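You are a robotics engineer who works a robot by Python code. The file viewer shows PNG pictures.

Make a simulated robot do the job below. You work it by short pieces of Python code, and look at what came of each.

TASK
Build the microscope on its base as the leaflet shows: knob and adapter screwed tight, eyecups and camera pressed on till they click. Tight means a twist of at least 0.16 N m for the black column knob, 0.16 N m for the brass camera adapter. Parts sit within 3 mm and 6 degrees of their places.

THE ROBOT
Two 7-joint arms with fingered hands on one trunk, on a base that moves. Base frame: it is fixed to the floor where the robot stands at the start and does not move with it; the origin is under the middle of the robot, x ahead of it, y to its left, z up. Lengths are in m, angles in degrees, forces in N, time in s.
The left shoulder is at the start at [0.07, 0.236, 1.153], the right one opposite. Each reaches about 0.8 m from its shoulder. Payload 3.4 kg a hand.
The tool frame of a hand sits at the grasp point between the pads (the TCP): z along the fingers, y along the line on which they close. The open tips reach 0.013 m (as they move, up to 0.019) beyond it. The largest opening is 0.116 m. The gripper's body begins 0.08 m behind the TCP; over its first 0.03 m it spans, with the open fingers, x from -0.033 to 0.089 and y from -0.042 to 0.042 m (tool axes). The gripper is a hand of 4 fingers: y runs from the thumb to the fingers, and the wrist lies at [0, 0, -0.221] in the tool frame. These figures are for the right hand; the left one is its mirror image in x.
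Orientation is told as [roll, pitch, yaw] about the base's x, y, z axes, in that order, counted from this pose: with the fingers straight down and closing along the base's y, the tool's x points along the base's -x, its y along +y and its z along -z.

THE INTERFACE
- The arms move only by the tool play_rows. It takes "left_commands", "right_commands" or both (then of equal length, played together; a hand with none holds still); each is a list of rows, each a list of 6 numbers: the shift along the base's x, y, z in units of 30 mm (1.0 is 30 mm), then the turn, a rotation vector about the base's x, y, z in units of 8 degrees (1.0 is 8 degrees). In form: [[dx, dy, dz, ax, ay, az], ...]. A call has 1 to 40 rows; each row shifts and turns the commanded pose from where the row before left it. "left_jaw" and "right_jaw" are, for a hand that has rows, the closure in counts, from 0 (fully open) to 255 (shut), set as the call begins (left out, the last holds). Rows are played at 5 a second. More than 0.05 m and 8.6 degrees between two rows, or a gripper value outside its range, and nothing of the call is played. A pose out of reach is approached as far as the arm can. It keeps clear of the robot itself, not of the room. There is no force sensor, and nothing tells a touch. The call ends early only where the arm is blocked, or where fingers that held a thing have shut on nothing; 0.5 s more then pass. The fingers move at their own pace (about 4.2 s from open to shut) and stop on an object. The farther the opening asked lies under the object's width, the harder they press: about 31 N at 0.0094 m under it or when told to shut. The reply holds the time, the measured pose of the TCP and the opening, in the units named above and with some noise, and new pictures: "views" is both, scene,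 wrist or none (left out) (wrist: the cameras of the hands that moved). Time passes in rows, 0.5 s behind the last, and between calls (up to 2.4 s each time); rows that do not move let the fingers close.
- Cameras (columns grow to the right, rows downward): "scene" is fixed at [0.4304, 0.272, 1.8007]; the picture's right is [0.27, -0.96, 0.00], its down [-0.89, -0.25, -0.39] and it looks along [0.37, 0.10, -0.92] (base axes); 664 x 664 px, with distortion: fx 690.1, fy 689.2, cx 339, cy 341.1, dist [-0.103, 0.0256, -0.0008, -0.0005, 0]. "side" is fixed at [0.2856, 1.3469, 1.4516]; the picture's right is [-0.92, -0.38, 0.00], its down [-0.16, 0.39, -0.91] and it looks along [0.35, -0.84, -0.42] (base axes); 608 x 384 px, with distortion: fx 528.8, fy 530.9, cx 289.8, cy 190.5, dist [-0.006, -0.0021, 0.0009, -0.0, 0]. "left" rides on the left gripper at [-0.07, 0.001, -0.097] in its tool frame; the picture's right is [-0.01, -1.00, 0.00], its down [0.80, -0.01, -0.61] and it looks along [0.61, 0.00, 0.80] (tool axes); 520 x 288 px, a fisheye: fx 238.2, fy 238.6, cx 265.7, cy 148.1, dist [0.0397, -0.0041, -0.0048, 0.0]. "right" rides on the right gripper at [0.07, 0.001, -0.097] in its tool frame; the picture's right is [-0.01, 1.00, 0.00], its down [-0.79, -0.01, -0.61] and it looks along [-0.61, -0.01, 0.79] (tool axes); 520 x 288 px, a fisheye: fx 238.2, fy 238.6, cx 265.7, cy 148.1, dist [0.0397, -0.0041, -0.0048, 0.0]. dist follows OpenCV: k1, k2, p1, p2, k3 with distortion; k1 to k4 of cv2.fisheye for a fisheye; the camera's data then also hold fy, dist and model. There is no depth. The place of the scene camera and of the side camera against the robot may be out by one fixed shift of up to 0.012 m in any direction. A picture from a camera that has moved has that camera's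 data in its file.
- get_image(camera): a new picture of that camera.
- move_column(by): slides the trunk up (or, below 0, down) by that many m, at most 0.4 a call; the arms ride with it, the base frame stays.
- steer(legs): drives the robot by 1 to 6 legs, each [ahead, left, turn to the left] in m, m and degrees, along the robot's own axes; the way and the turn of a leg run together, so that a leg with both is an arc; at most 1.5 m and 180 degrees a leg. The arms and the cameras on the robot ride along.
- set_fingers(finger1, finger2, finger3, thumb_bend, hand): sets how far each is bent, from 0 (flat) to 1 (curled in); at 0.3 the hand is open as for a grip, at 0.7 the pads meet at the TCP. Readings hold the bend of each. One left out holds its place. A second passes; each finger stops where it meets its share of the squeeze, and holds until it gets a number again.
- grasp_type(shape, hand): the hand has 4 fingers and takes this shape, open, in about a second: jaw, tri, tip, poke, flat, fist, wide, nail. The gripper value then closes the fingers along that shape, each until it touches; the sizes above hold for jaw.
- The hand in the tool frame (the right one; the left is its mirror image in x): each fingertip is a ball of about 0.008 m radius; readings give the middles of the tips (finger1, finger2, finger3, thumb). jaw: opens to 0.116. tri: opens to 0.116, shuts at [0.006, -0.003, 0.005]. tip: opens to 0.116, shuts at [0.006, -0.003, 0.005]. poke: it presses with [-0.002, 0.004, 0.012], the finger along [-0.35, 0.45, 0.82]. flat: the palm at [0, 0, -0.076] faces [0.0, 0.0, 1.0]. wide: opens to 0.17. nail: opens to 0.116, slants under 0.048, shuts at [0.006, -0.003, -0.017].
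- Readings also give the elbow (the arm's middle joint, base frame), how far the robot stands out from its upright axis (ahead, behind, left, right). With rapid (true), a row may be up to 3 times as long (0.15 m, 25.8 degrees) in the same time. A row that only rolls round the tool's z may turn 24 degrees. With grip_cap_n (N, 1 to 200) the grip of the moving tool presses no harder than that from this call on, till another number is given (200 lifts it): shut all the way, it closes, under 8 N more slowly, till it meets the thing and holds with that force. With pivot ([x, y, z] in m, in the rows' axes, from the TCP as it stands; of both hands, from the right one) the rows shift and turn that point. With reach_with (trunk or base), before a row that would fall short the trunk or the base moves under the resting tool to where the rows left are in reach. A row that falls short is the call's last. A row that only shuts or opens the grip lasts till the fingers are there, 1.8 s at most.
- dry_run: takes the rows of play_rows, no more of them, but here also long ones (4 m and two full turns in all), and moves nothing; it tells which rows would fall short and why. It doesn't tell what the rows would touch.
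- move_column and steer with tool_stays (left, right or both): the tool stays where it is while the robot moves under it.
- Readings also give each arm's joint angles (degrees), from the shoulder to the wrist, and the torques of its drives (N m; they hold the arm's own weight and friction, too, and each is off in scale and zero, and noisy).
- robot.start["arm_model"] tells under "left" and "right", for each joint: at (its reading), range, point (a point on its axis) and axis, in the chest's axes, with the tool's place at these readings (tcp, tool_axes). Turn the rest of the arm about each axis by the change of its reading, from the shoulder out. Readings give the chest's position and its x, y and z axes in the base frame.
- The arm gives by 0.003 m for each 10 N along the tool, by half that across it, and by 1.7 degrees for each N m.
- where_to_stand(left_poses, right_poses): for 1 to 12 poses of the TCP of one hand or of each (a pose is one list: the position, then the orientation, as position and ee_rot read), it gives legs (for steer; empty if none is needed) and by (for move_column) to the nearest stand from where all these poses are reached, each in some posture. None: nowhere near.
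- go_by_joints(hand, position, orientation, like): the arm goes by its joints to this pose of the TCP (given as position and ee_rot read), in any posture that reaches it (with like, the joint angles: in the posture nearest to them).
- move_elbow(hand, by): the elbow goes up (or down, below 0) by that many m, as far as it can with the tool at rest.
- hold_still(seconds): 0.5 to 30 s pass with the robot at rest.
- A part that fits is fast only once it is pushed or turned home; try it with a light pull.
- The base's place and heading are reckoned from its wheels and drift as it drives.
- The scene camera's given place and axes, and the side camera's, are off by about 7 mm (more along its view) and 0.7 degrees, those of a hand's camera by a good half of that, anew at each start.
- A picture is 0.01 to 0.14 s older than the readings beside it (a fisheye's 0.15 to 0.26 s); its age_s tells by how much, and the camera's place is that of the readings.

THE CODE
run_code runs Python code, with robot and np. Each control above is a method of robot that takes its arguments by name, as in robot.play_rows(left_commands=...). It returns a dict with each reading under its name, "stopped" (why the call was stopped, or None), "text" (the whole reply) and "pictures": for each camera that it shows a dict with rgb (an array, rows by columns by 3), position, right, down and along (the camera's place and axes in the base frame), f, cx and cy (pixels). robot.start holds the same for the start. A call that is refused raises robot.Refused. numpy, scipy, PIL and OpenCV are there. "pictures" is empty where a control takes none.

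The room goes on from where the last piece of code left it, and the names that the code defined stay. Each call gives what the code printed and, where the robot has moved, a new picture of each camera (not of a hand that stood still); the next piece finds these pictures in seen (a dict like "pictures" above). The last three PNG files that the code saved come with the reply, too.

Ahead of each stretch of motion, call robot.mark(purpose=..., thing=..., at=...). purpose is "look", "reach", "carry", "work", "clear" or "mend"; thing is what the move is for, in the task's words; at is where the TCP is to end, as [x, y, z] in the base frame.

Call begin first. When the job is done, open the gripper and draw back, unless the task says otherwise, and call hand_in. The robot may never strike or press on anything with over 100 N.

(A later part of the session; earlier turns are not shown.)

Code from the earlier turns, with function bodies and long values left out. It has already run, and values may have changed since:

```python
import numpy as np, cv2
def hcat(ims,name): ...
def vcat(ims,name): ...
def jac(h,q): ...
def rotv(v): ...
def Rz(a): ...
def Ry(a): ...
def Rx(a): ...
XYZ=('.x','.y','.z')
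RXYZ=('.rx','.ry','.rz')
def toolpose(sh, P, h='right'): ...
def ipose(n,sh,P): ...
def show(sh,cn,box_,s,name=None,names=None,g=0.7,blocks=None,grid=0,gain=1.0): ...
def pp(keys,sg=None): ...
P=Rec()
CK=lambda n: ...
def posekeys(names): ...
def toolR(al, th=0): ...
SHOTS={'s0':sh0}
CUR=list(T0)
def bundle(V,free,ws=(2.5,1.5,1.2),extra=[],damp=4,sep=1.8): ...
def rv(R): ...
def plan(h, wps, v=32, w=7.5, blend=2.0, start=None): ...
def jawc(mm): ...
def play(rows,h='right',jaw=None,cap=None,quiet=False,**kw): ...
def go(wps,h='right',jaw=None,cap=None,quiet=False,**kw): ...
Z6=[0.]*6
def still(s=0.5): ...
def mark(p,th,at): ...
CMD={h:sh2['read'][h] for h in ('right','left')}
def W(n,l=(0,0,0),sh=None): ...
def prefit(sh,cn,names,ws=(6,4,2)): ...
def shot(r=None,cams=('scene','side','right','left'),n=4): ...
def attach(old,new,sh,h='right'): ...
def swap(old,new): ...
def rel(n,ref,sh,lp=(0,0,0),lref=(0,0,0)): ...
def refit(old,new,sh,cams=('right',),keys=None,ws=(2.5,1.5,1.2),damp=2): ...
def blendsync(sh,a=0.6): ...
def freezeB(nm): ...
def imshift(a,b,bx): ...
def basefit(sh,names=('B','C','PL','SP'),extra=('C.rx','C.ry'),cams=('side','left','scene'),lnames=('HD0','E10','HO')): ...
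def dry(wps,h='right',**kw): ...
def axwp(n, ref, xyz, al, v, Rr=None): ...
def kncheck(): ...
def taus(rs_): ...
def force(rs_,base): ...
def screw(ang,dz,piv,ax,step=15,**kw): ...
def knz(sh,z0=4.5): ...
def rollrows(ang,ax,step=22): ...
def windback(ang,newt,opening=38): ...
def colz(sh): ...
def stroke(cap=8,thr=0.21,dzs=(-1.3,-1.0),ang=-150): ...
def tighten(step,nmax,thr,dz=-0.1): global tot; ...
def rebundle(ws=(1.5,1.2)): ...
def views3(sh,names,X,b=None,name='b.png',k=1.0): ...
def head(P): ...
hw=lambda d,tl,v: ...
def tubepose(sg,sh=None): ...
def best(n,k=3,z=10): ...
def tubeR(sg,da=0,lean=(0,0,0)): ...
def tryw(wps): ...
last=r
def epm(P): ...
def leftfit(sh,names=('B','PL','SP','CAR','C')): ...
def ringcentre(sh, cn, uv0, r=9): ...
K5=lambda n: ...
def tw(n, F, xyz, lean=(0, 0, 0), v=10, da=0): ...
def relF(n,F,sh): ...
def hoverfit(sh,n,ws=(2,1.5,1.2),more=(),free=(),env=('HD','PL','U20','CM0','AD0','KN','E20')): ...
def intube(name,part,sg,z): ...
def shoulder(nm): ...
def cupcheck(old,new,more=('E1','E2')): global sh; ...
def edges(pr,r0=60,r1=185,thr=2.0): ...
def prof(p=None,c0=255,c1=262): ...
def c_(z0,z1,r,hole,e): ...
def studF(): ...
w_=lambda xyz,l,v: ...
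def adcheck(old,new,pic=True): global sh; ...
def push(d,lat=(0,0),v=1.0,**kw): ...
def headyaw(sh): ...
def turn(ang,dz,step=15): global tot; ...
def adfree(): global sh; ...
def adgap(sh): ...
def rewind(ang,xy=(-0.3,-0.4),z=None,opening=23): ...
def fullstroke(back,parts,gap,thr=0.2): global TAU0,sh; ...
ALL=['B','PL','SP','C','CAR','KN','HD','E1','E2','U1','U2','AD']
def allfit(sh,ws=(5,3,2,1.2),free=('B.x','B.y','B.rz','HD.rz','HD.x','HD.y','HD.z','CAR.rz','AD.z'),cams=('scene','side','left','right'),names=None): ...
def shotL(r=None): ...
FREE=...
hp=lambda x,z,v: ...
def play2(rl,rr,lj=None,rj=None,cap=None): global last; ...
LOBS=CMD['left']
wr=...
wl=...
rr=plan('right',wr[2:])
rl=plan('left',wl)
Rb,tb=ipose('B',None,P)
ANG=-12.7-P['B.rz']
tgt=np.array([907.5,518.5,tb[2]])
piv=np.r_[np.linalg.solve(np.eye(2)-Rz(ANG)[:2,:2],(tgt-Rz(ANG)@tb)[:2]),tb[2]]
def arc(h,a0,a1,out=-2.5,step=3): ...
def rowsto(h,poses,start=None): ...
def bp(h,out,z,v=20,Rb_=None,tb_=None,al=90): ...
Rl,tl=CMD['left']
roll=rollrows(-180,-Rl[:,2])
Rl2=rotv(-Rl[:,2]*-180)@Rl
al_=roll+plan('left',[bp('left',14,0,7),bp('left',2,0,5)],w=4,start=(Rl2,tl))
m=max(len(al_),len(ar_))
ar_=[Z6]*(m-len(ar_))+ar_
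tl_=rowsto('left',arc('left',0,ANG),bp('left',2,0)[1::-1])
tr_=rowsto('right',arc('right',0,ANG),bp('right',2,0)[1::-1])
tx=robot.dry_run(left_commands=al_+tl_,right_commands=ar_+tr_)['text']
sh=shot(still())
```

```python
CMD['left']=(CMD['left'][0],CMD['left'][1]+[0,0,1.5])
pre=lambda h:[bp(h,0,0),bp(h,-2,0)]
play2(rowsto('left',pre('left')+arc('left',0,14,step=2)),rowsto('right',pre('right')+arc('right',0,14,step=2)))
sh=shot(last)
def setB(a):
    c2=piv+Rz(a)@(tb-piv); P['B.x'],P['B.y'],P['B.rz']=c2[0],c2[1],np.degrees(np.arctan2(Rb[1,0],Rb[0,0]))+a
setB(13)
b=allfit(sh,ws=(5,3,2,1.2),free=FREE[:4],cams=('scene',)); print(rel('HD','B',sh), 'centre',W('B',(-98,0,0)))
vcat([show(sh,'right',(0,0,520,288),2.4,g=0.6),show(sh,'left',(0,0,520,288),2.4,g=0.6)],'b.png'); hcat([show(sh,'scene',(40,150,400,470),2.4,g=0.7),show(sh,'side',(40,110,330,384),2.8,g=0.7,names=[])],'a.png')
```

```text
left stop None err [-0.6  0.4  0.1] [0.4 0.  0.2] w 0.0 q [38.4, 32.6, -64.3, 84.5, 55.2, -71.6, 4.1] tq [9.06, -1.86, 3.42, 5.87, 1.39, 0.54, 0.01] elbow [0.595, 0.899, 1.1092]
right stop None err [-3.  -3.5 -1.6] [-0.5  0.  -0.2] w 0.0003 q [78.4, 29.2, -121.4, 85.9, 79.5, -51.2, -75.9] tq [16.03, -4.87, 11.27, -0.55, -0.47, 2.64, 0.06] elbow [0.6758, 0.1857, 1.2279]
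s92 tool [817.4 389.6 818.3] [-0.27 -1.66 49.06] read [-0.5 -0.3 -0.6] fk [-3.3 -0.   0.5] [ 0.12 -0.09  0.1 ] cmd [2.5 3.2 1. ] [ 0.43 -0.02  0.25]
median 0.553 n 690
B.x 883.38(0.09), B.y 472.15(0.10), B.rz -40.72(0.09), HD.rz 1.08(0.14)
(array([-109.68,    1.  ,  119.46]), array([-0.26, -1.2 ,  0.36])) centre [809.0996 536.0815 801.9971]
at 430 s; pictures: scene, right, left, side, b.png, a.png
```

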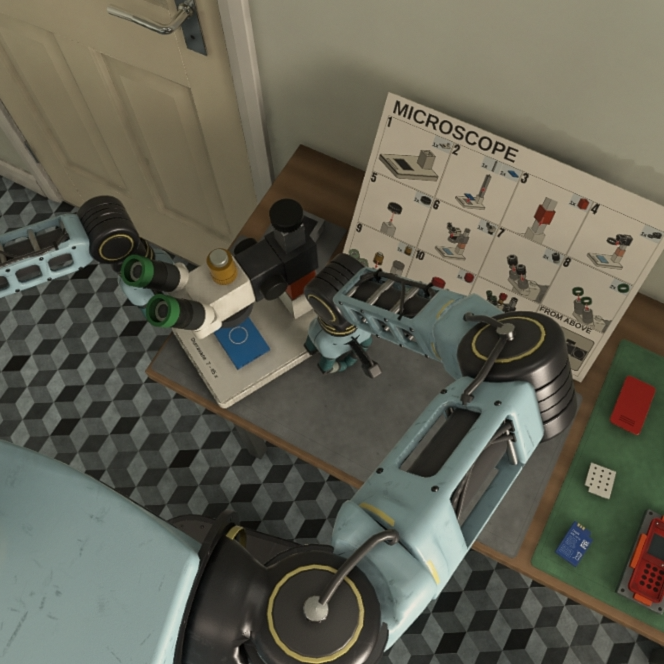

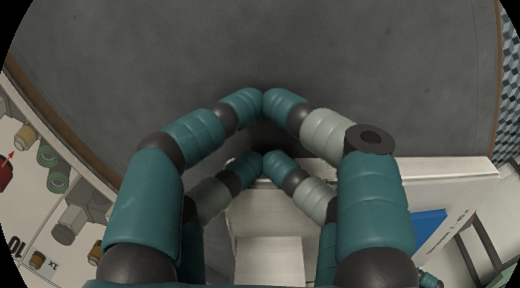

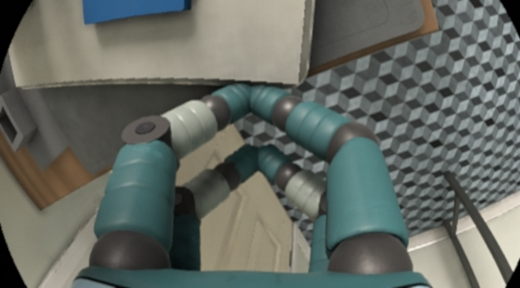

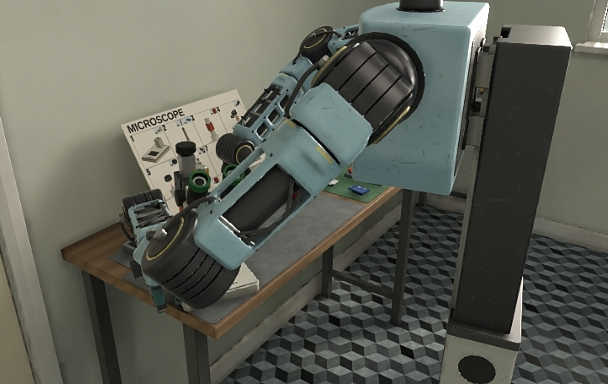

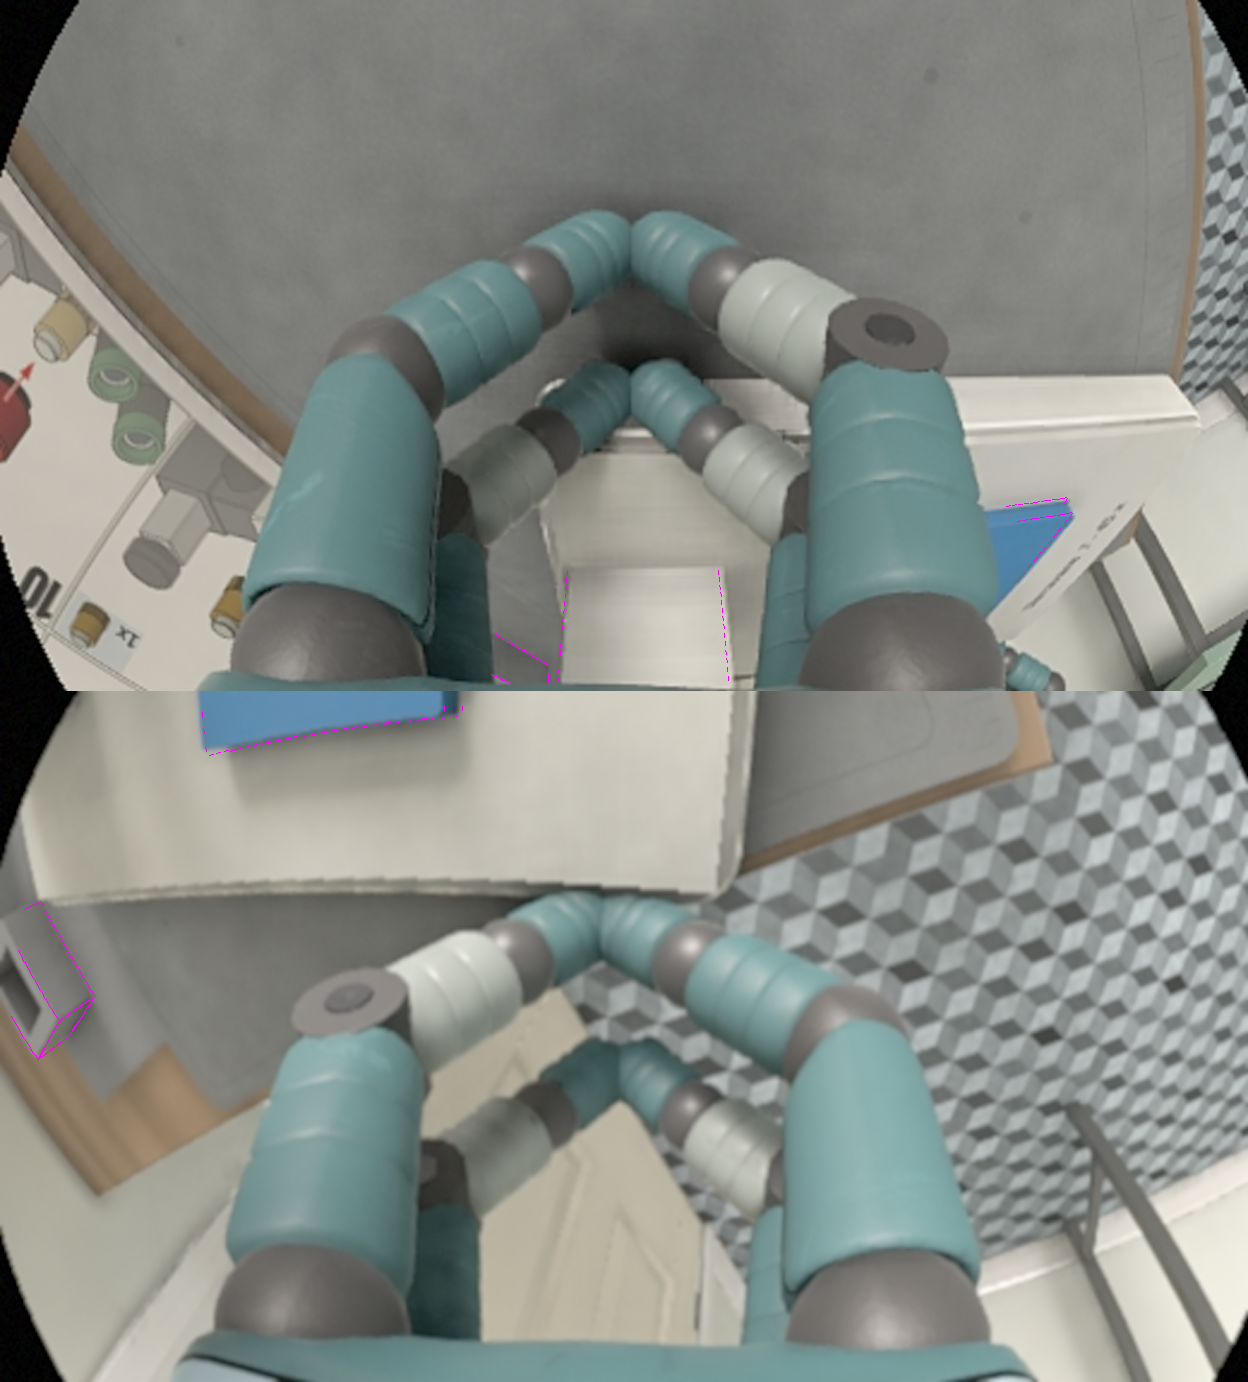

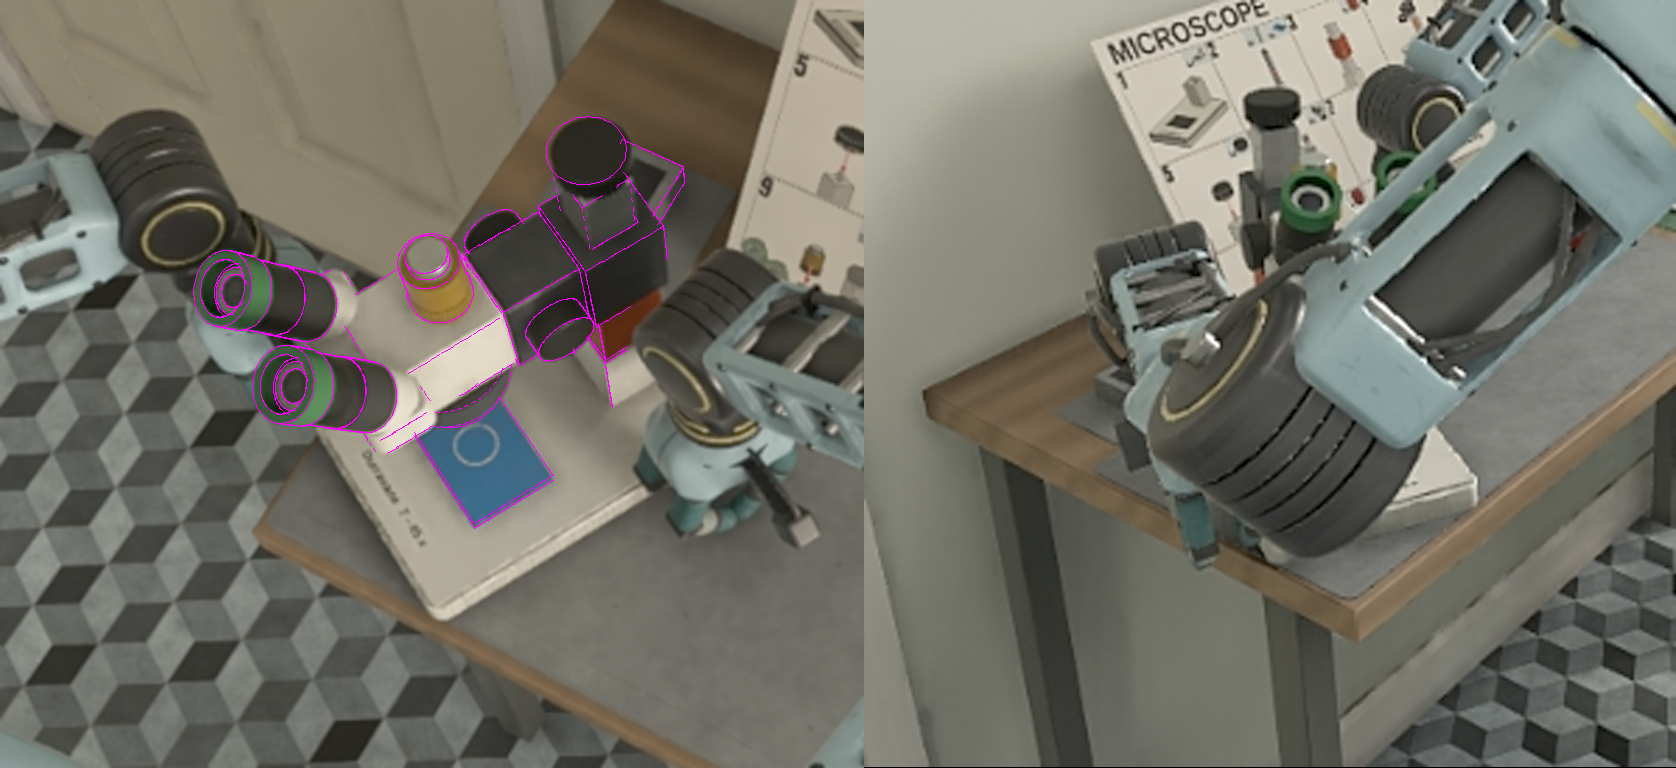

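```python
Re,te=Rz(ANG)@Rb,piv+Rz(ANG)@(tb-piv)
post=lambda h:[bp(h,-2.5,0,0,Re,te),bp(h,2,0.5,0,Re,te),bp(h,9,3,0,Re,te),bp(h,18,9,0,Re,te)]
play2(rowsto('left',arc('left',14,ANG,step=2.4)+post('left')),rowsto('right',arc('right',14,ANG,step=2.4)+post('right')))
sh=shot(last); setB(ANG)
b=allfit(sh,ws=(5,3,2,1.2),free=FREE[:4],cams=('scene',)); print(rel('HD','B',sh), 'centre',W('B',(-98,0,0)))
hcat([show(sh,'scene',(40,150,400,470),2.4,g=0.7),show(sh,'side',(40,110,330,384),2.8,g=0.7,names=[])],'a.png')
```

```text
left stop None err [ 0.1 -1.3 -1.8] [0.3 0.1 0.1] w 0.0 q [26.9, 41.4, -60.1, 103.9, 43.7, -73.0, 40.6] tq [8.87, 1.65, 3.78, 3.66, 0.13, 0.14, -0.08] elbow [0.5489, 0.9349, 1.1023]
right stop None err [0.2 0.4 0.3] [-0.  -0.1 -0.1] w 0.0003 q [76.1, 21.7, -115.6, 66.2, 90.9, -55.0, -120.4] tq [13.06, -0.73, 5.49, -1.01, 0.11, -0.19, 0.0] elbow [0.6845, 0.2207, 1.218]
s93 tool [883.7 396.9 828.6] [-0.08 -1.98 77.16] read [-0.3  0.4  0. ] fk [-1.8 -0.7 -0.3] [ 0.12 -0.05  0.02] cmd [-0.6 -0.1 -0.3] [0.04 0.07 0.14]
median 0.506 n 688
B.x 905.36(0.06), B.y 514.64(0.09), B.rz -13.85(0.07), HD.rz 0.36(0.13)
(array([-109.68,    1.  ,  119.46]), array([-0.25, -1.2 , -0.36])) centre [810.2103 538.0962 801.9971]
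at 434 s; pictures: scene, right, left, side, a.png
```

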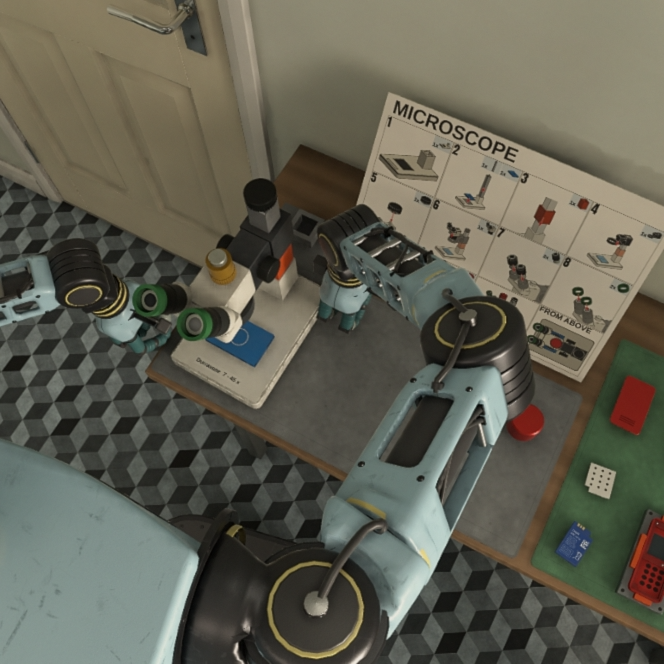

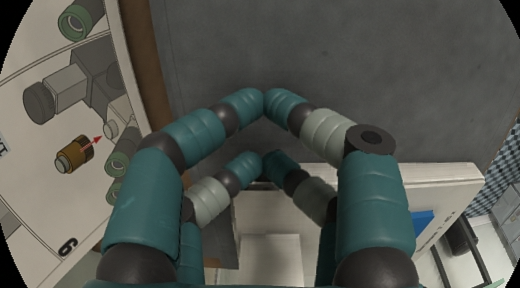

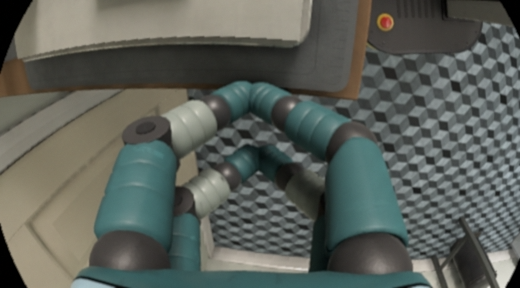

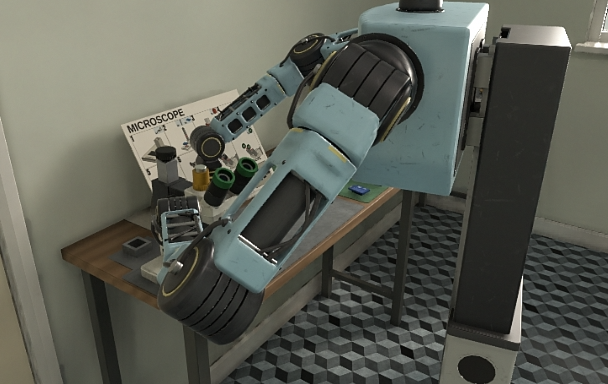

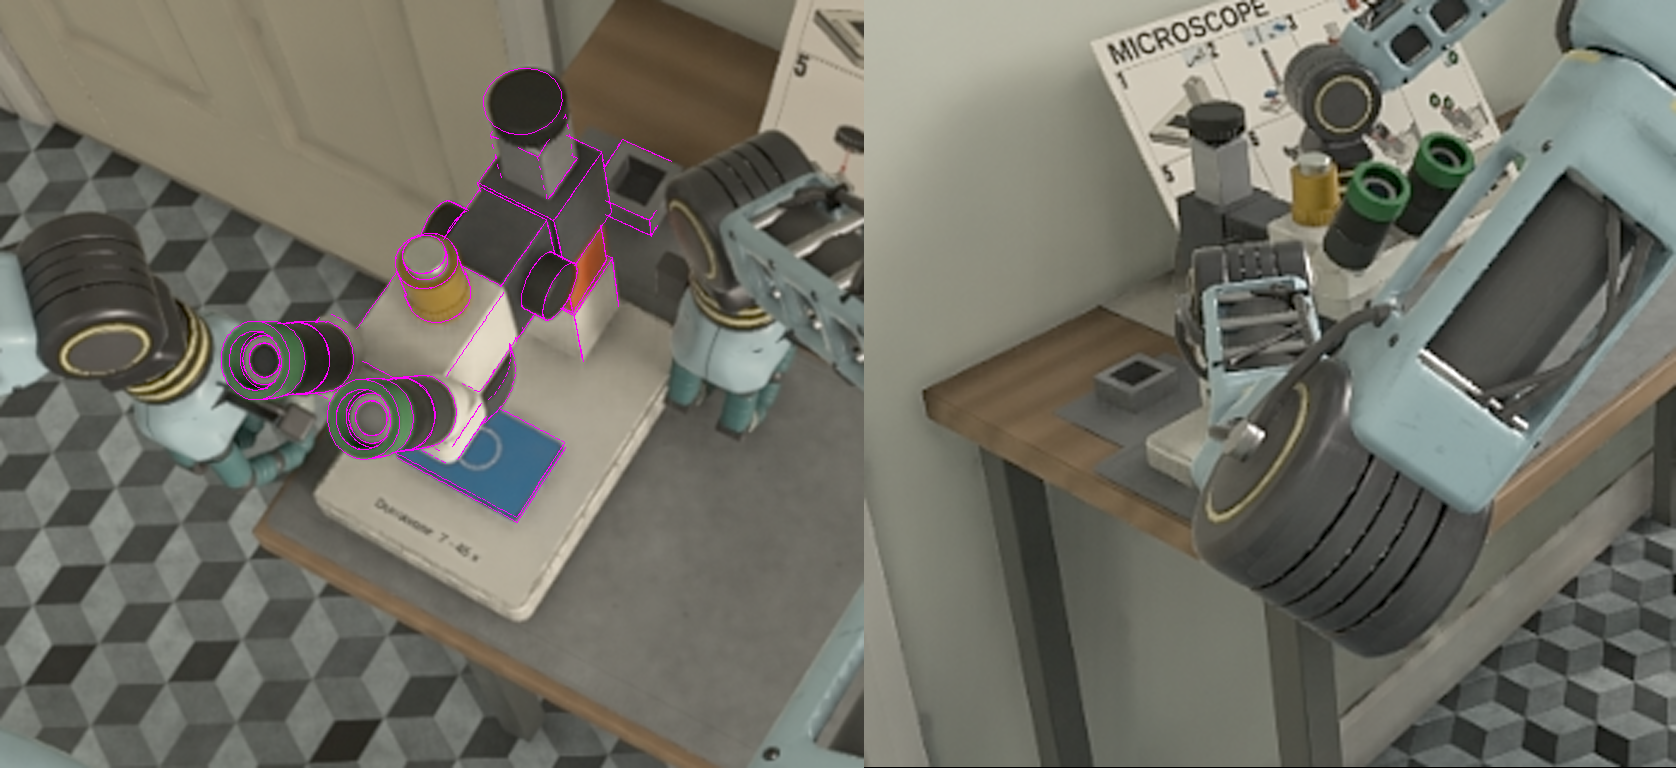

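```python
e=W('CM0',(0,0,34)); R,t=CMD['right']; Rl,tl=CMD['left']
wr=[(t+[-12,-40,45],toolR(245,0),22),(np.array([790,140,905]),toolR(172,0),22),(e+[0,0,42],toolR(167,0),14)]
LO=(LOBS[0],np.array([800,766,1000.]))
wl=[(tl+[10,75,25],rotv(0.1*rv(LO[0]@Rl.T))@Rl,22),(np.array([790,775,920]),rotv(0.55*rv(LO[0]@Rl.T))@Rl,25),(LO[1],LO[0],20)]
print(rv(LO[0]@Rl.T))
rr=plan('right',wr); rl=plan('left',wl); m=max(len(rl),len(rr)); print(len(rr),len(rl))
tx=robot.dry_run(left_commands=rl+[Z6]*(m-len(rl)),right_commands=rr+[Z6]*(m-len(rr)))['text']; print(tx[:300]); assert 'every row is in reach' in tx
mark('reach','red camera',e)
play2(rl,rr,0,jawc(48))
sh=shot(still())
prefit(sh,'left',['B','PL','HD','CAR','C','SP','HO','E2','U2'],ws=(4,2,1.5)); LREF=toolpose(sh,P,'left')
b=allfit(sh,ws=(3,2,1.2),free=FREE+('AD.x','AD.y'),cams=('scene','side','left')); print(rel('HD','B',sh)); LREF=toolpose(sh,P,'left')
ks=posekeys(['CM0'])+['cm.r','cm.h','cm.h0']
b,s=bundle([(sh,'right',['CM0']),(sh,'side',['CM0']),(SHOTS['s90'],'scene',['CM0']),(SHOTS['s84'],'side',['CM0'])],CK(sh['name']+'r')+ks,ws=(4,2,1.2),damp=1); pp(CK(sh['name']+'r')+ks,s)
F=studF(); print('adapter gap',adgap(sh))
vcat([show(sh,'right',(0,0,520,288),2.4,g=0.6),show(sh,'left',(0,0,520,288),2.4,g=0.6)],'a.png'); views3(sh,ALL,F[1]+F[0][:,2]*20)
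```

```text
[-86.8233  73.6283  87.1554]
19 23
every row is in reach
left fingertips at the last pose, as now bent (base frame): [[0.819, 0.771, 0.992], [0.785, 0.754, 0.995], [0.785, 0.754, 1.004], [0.817, 0.771, 1.001]]
right fingertips at the last pose, as now bent (base frame): [[0.763, 0.111, 0.873], [0.799, 0.101, 0.873], [0.796, 0.088, 0.
left stop None err [ 0.2 -1.4 -0.8] [ 0.1 -0.   0. ] w 0.1158 q [-16.7, 44.3, -1.4, 94.5, 142.1, -58.5, 72.9] tq [4.32, 5.62, 4.06, 4.89, 0.88, -0.18, -0.13] elbow [0.4069, 0.9618, 1.0951]
right stop None err [ 1.1 -0.1 -1.2] [-0.   0.4 -0.1] w 0.0491 q [87.8, 72.9, -122.8, 91.2, 88.5, -55.4, -58.0] tq [8.57, -0.15, 5.77, -0.57, 0.05, -0.16, 0.09] elbow [0.5326, 0.0471, 1.2757]
s94 tool [780.1  98.5 877.2] [ -0.13   0.32 -13.19] read [-0.2  0.9 -0.4] fk [-1.7 -1.9 -1. ] [ 0.17 -0.08 -0.03] cmd [-1.2  1.1  0.8] [ 0.05 -0.34  0.19]
median 0.456 n 476
s94l.x 0.84, s94l.y -1.60, s94l.z 0.49, s94l.rx -0.07, s94l.ry 0.01, s94l.rz -0.05
median 0.403 n 1895
B.x 905.05(0.11), B.y 515.03(0.13), B.rz -14.24(0.13), HD.rz 0.26(0.13), HD.x -109.93(0.22), HD.y 0.17(0.30), HD.z -19.81(0.22), HD.rx 0.24(0.17), HD.ry -0.37(0.13), CAR.rz -0.13(0.15), CAR.rx -0.43(0.13), CAR.ry -0.59(0.10), C.rz 0.03(0.42), C.rx 0.08(0.05), C.ry -0.35(0.04), AD.z 95.06(0.24), AD.x 11.89(0.16), AD.y 0.04(0.20)
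(array([-110.  ,   -0.05,  119.71]), array([-0.19, -0.96,  0.13]))
median 0.297 n 102
s94r.x 0.02(0.53), s94r.y -0.25(0.51), s94r.z 0.05(0.64), s94r.rx -0.01(0.12), s94r.ry 0.00(0.12), s94r.rz 0.00(0.12), CM0.x 778.63(0.55), CM0.y 100.11(0.53), cm.r 23.83(0.15), cm.h 42.63(0.43), cm.h0 10.67(0.68)
adapter gap 1.96
at 440 s; pictures: scene, right, left, side, a.png, b.png
```

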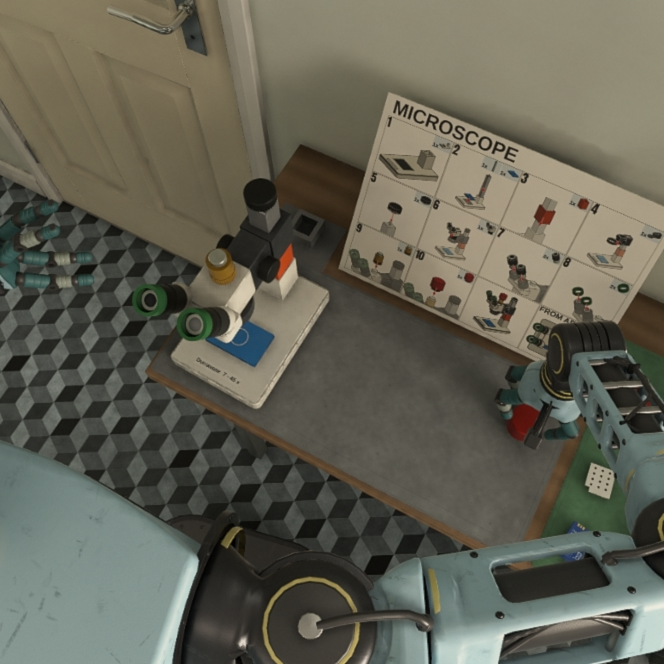

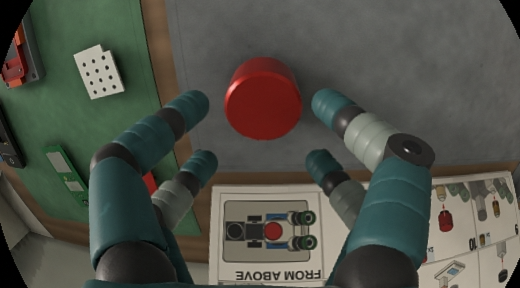

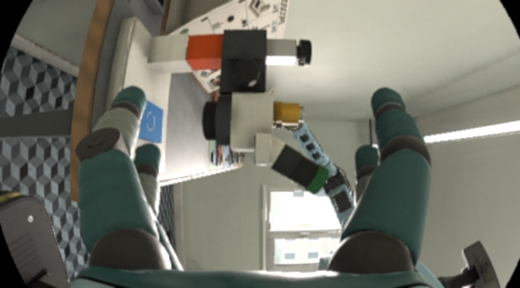

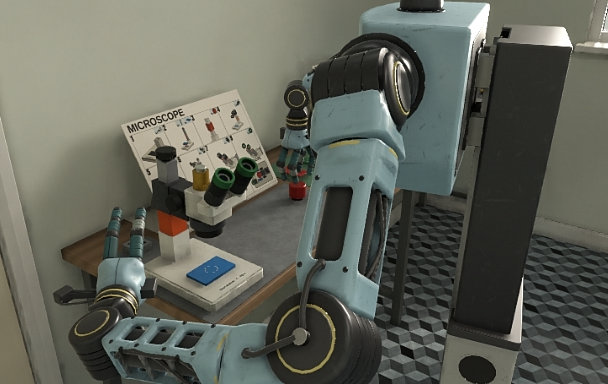

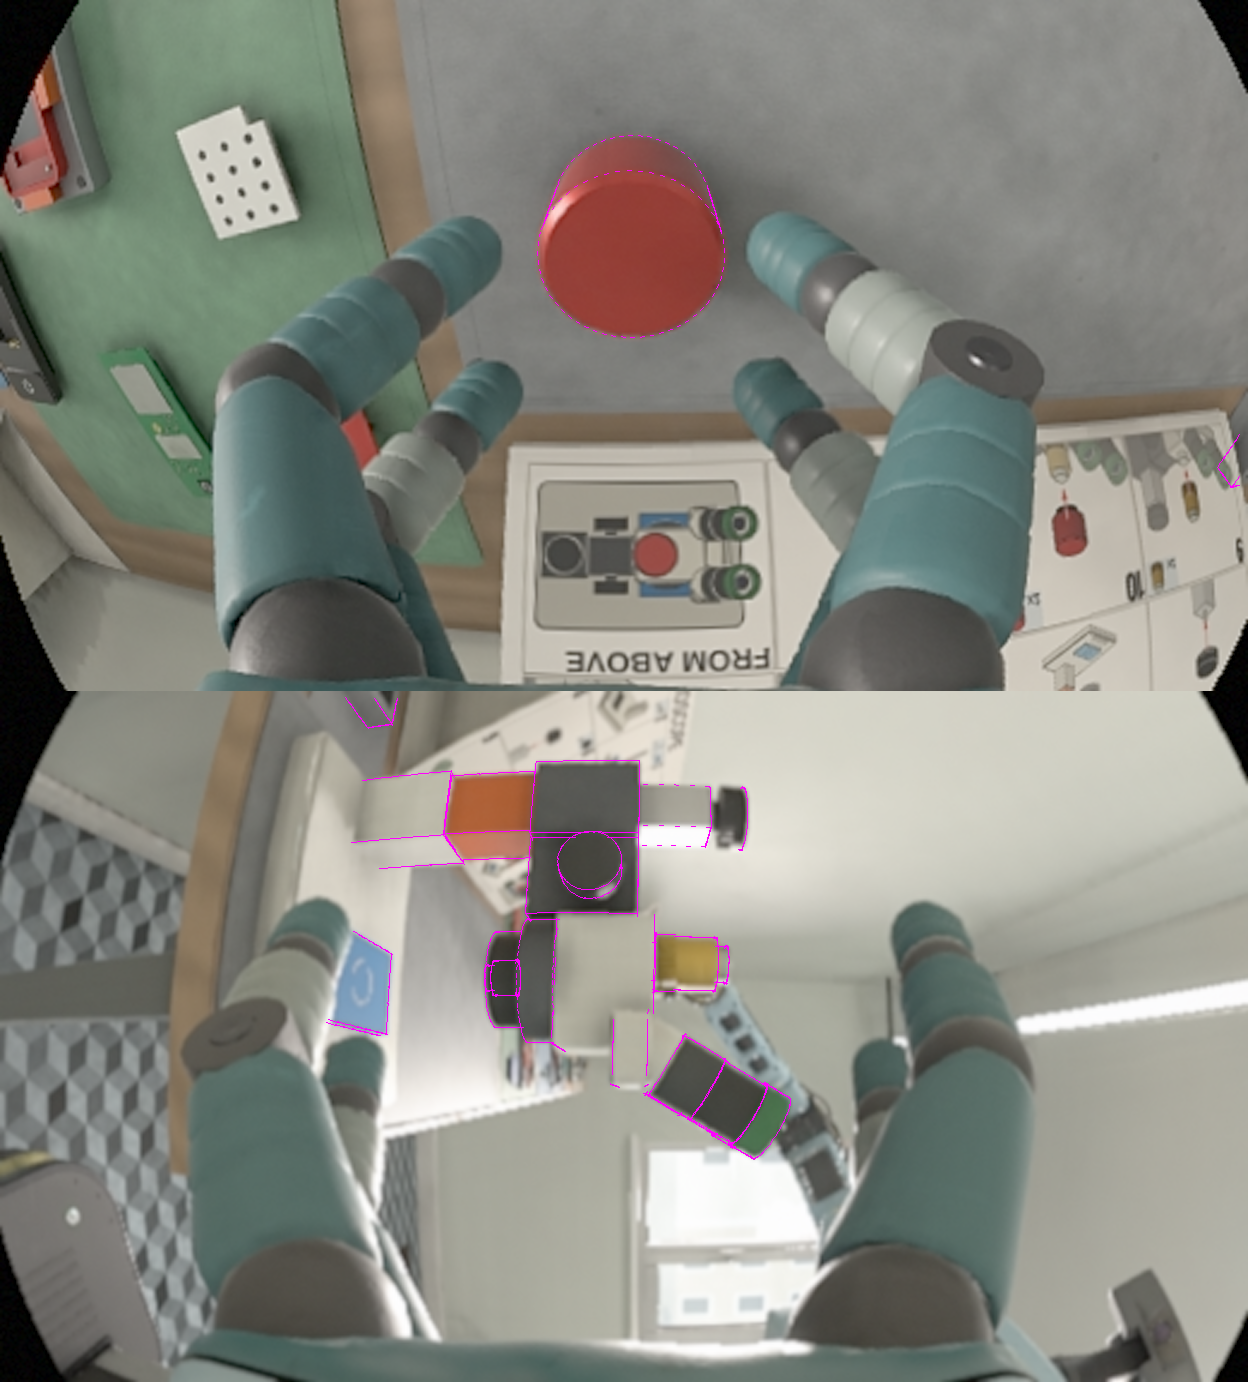

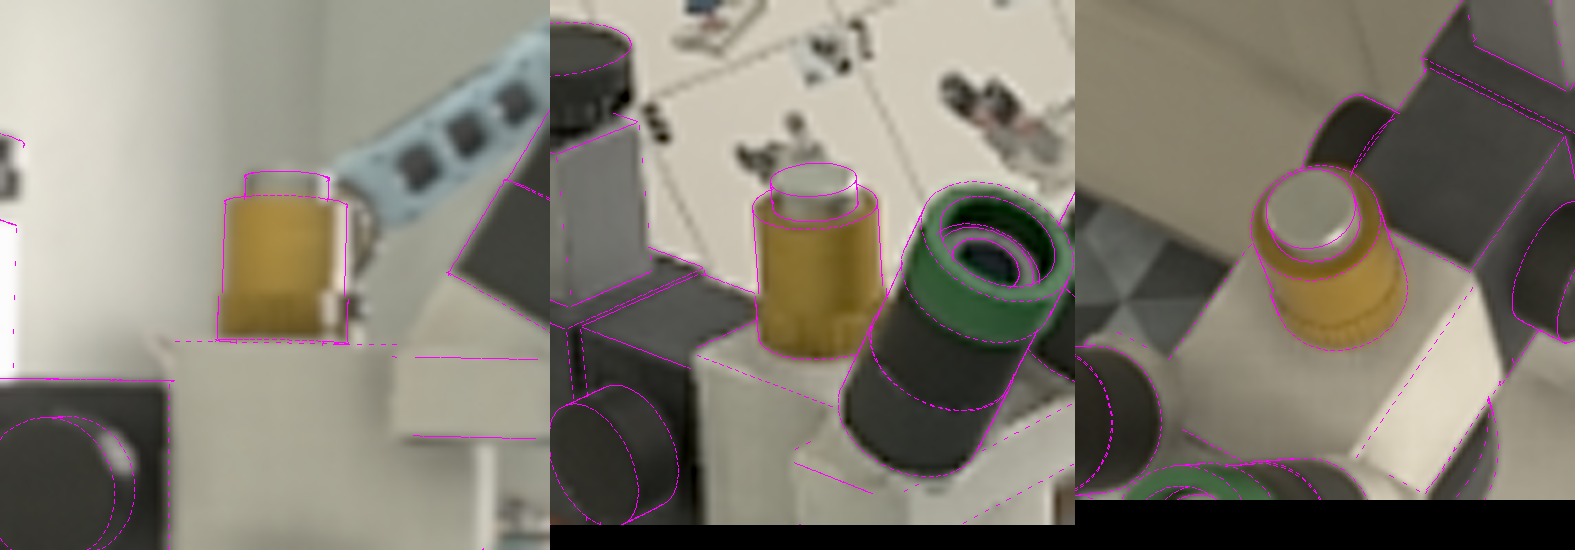

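```python
s94=sh; P['AD.x']=12.1
blendsync(sh,0.6); e=W('CM0',(0,0,34))
go([(e+[0,0,20],toolR(167,0),10),(e,toolR(167,0),7)])
sPre=shot(last); prefit(sPre,'right',['CM0'],ws=(4,2,1.5)); d_=toolpose(sPre,P)[1]-e; print(d_)
if np.linalg.norm(d_[:2])>2.2:
    blendsync(sPre,0.8); go([(e,toolR(167,0),3)])
play([Z6],jaw=255,cap=15)
sh=shot(still()); print(last['right_fingertips'],last['right_width'])
attach('CM0','CMh',sh); swap('CM0','CMh'); sh['inst']=list(CUR); n='CMh'; pp(CK(n))
b,s=bundle([(sh,c,[n]) for c in ('right',)],K5(n),ws=(5,3,1.5,1.2),damp=2); pp(CK(n),s)
show(sh,'right',(130,40,400,230),4,'a.png',g=0.6)
```

```text
t 441.8 stop None pos [778.4  99.2 836.8] err [-0.2 -0.9  0.8] [-0.36 -0.22 -0.2 ] w 0.0491 q [81.5, 68.5, -123.2, 86.5, 88.4, -48.8, -57.2] tau [8.41, -0.23, 5.58, -1.23, 0.1, -0.15, 0.02]
s95 tool [778.9  99.1 836.9] [ -0.34  -0.24 -13.22] read [-0.5  0.1 -0.1] fk [-2.4 -0.5 -0.9] [ 0.12 -0.01 -0.03] cmd [-0.2  1.1 -0.9] [0.39 0.15 0.22]
median 0.46 n 91
s95r.x -0.98, s95r.y 0.86, s95r.z 1.92, s95r.rx -0.01, s95r.ry 0.03, s95r.rz 0.00
[-0.7324 -0.2022  2.7811]
t 443.4 stop None pos [778.5  99.3 836.5] err [-0.1 -0.8  0.5] [-0.36 -0.22 -0.2 ] w 0.0314 q [81.5, 68.5, -123.2, 86.5, 88.4, -48.7, -57.2] tau [8.94, 0.6, 5.65, -0.97, 0.08, -0.13, 0.07]
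s96 tool [778.9  99.1 836.6] [ -0.34  -0.25 -13.2 ] read [-0.4  0.1 -0.1] fk [-2.  -0.5 -0.7] [ 0.15 -0.09 -0.04] cmd [-0.3  1.  -0.6] [0.38 0.16 0.2 ]
[[0.019, 0.0208, 0.0041], [-0.019, 0.022, 0.0047], [-0.0187, -0.0232, 0.0048], [0.0194, -0.0218, 0.0043]] 0.0308
CMh.x -0.32, CMh.y 1.04, CMh.z -34.57, CMh.rx 0.00, CMh.ry -0.00, CMh.rz -0.00
median 0.479 n 61
CMh.x 0.42(0.21), CMh.y -0.24(0.27), CMh.z -34.65(0.20), CMh.rx 0.02(0.40), CMh.ry -0.34(0.23), CMh.rz -0.00
at 444 s; pictures: scene, right, side, a.png
```

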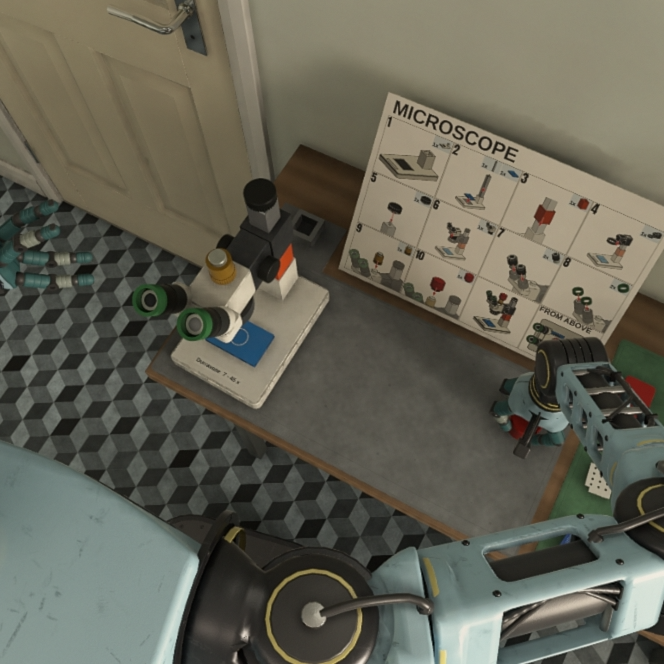

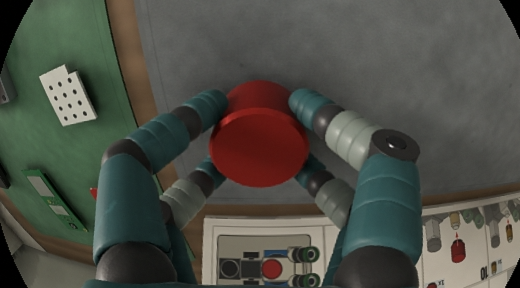

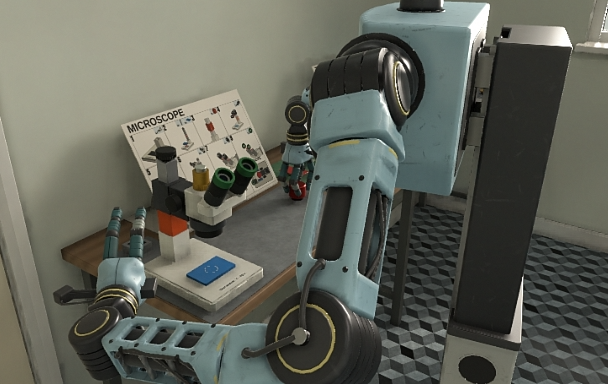

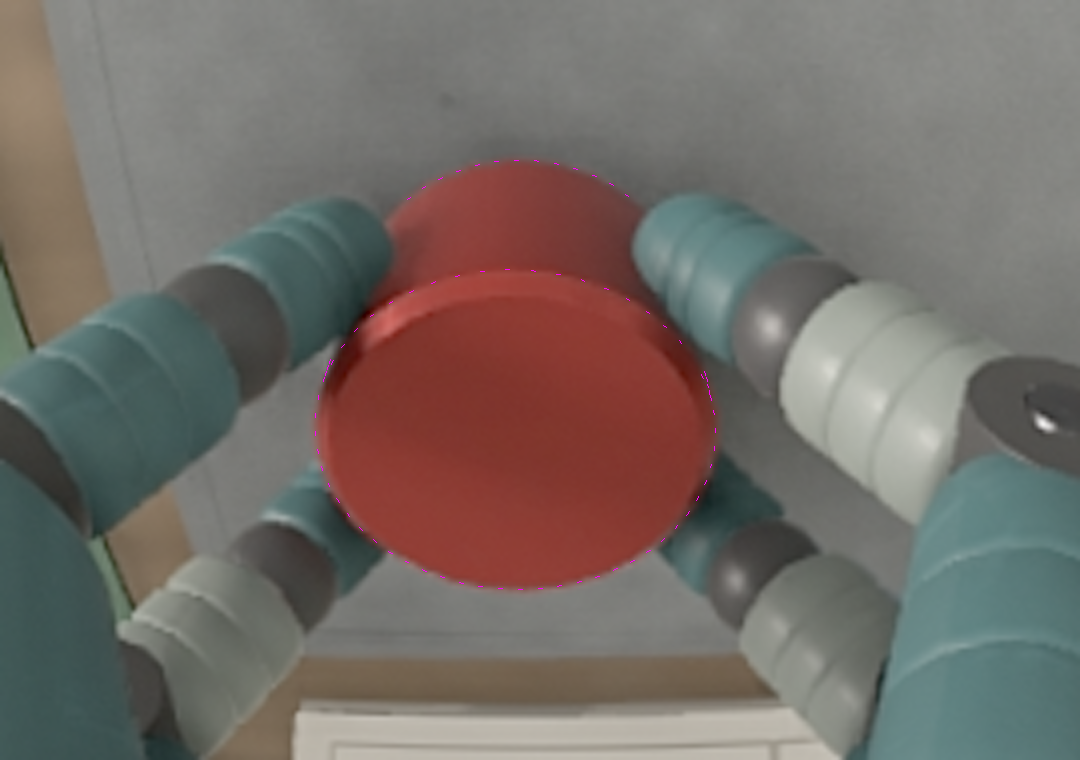

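```python
Ra,ta=ipose('AD',None,P); F=(Ra,ta+Ra[:,2]*P['ad.h']); R,t=CMD['right']
wps=[(t+[0,0,14],R,10),(t+[0,10,62],R,24),(np.array([785,340,1075]),toolR(166,0),34),tw(n,F,(0,-75,40),(0,0,0),28),tw(n,F,(0,-10,29),(0,2,0),16),tw(n,F,(0.5,0,15),(0,3,0),7)]
dry(wps); mark('carry','red camera',tw(n,F,(0,0,0))[0])
go(wps)
sh=shot(still()); TAU0=taus([last]); leftfit(sh)
refit(n,'CMh2',sh,cams=('right',),keys=XYZ+RXYZ[:2],ws=(3,2,1.2)); n='CMh2'
MORE=('E1','E2','U1','U2','AD')
b=hoverfit(sh,n,more=MORE,env=('HD','PL','KN','CAR'),ws=(3,2,1.2),free=('cm.r0',)); print(relF(n,F,sh),last['right_fingertips'])
show(sh,'right',(0,0,520,288),2.5,'a.png',g=0.6); views3(sh,['HD',n]+list(MORE),F[1]+F[0][:,2]*12)
```

```text
26 rows ok
t 450.3 stop None pos [ 809.4  540.5 1102.6] err [-0.   0.3 -0.4] [ 0.06 -0.24 -0.28] w 0.0308 q [104.2, 14.5, -100.5, 89.5, 105.7, -83.9, -3.0] tau [13.48, 0.41, 7.37, -1.45, 0.16, -0.19, 0.14]
s97 tool [ 809.2  539.9 1104. ] [ -0.5    1.88 -14.43] read [-0.   0.6 -1. ] fk [-2.6 -0.5  1.6] [ 0.12 -0.18  0.1 ] cmd [ 0.2  0.2 -1. ] [-0.06  0.27  0.32]
median 0.427 n 333
s97l.x 0.25, s97l.y 0.53, s97l.z 0.03, s97l.rx 0.05, s97l.ry -0.01, s97l.rz -0.01
median 0.335 n 45
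CMh2.x 0.27(0.28), CMh2.y -0.35(0.30), CMh2.z -34.60(0.25), CMh2.rx -0.32(0.42), CMh2.ry -0.01(0.29), CMh2.rz -0.00
median 0.517 n 985
s97r.x 0.25(0.11), s97r.y -0.02(0.14), s97r.z 1.02(0.14), s97r.rx -0.03(0.09), s97r.ry 0.00(0.08), s97r.rz -0.01(0.05)
CMh2.x 0.33(0.20), CMh2.y -0.49(0.21), CMh2.z -34.60(0.16), CMh2.rx -0.59(0.31), CMh2.ry -0.06(0.24), cm.r0 16.11(0.60)
(array([ 0.78, -0.45, 17.1 ]), array([-0.55,  2.88])) [[0.019, 0.0208, 0.0041], [-0.019, 0.022, 0.0047], [-0.0187, -0.0232, 0.0048], [0.0194, -0.0218, 0.0043]]
at 451 s; pictures: scene, right, side, a.png, b.png
```

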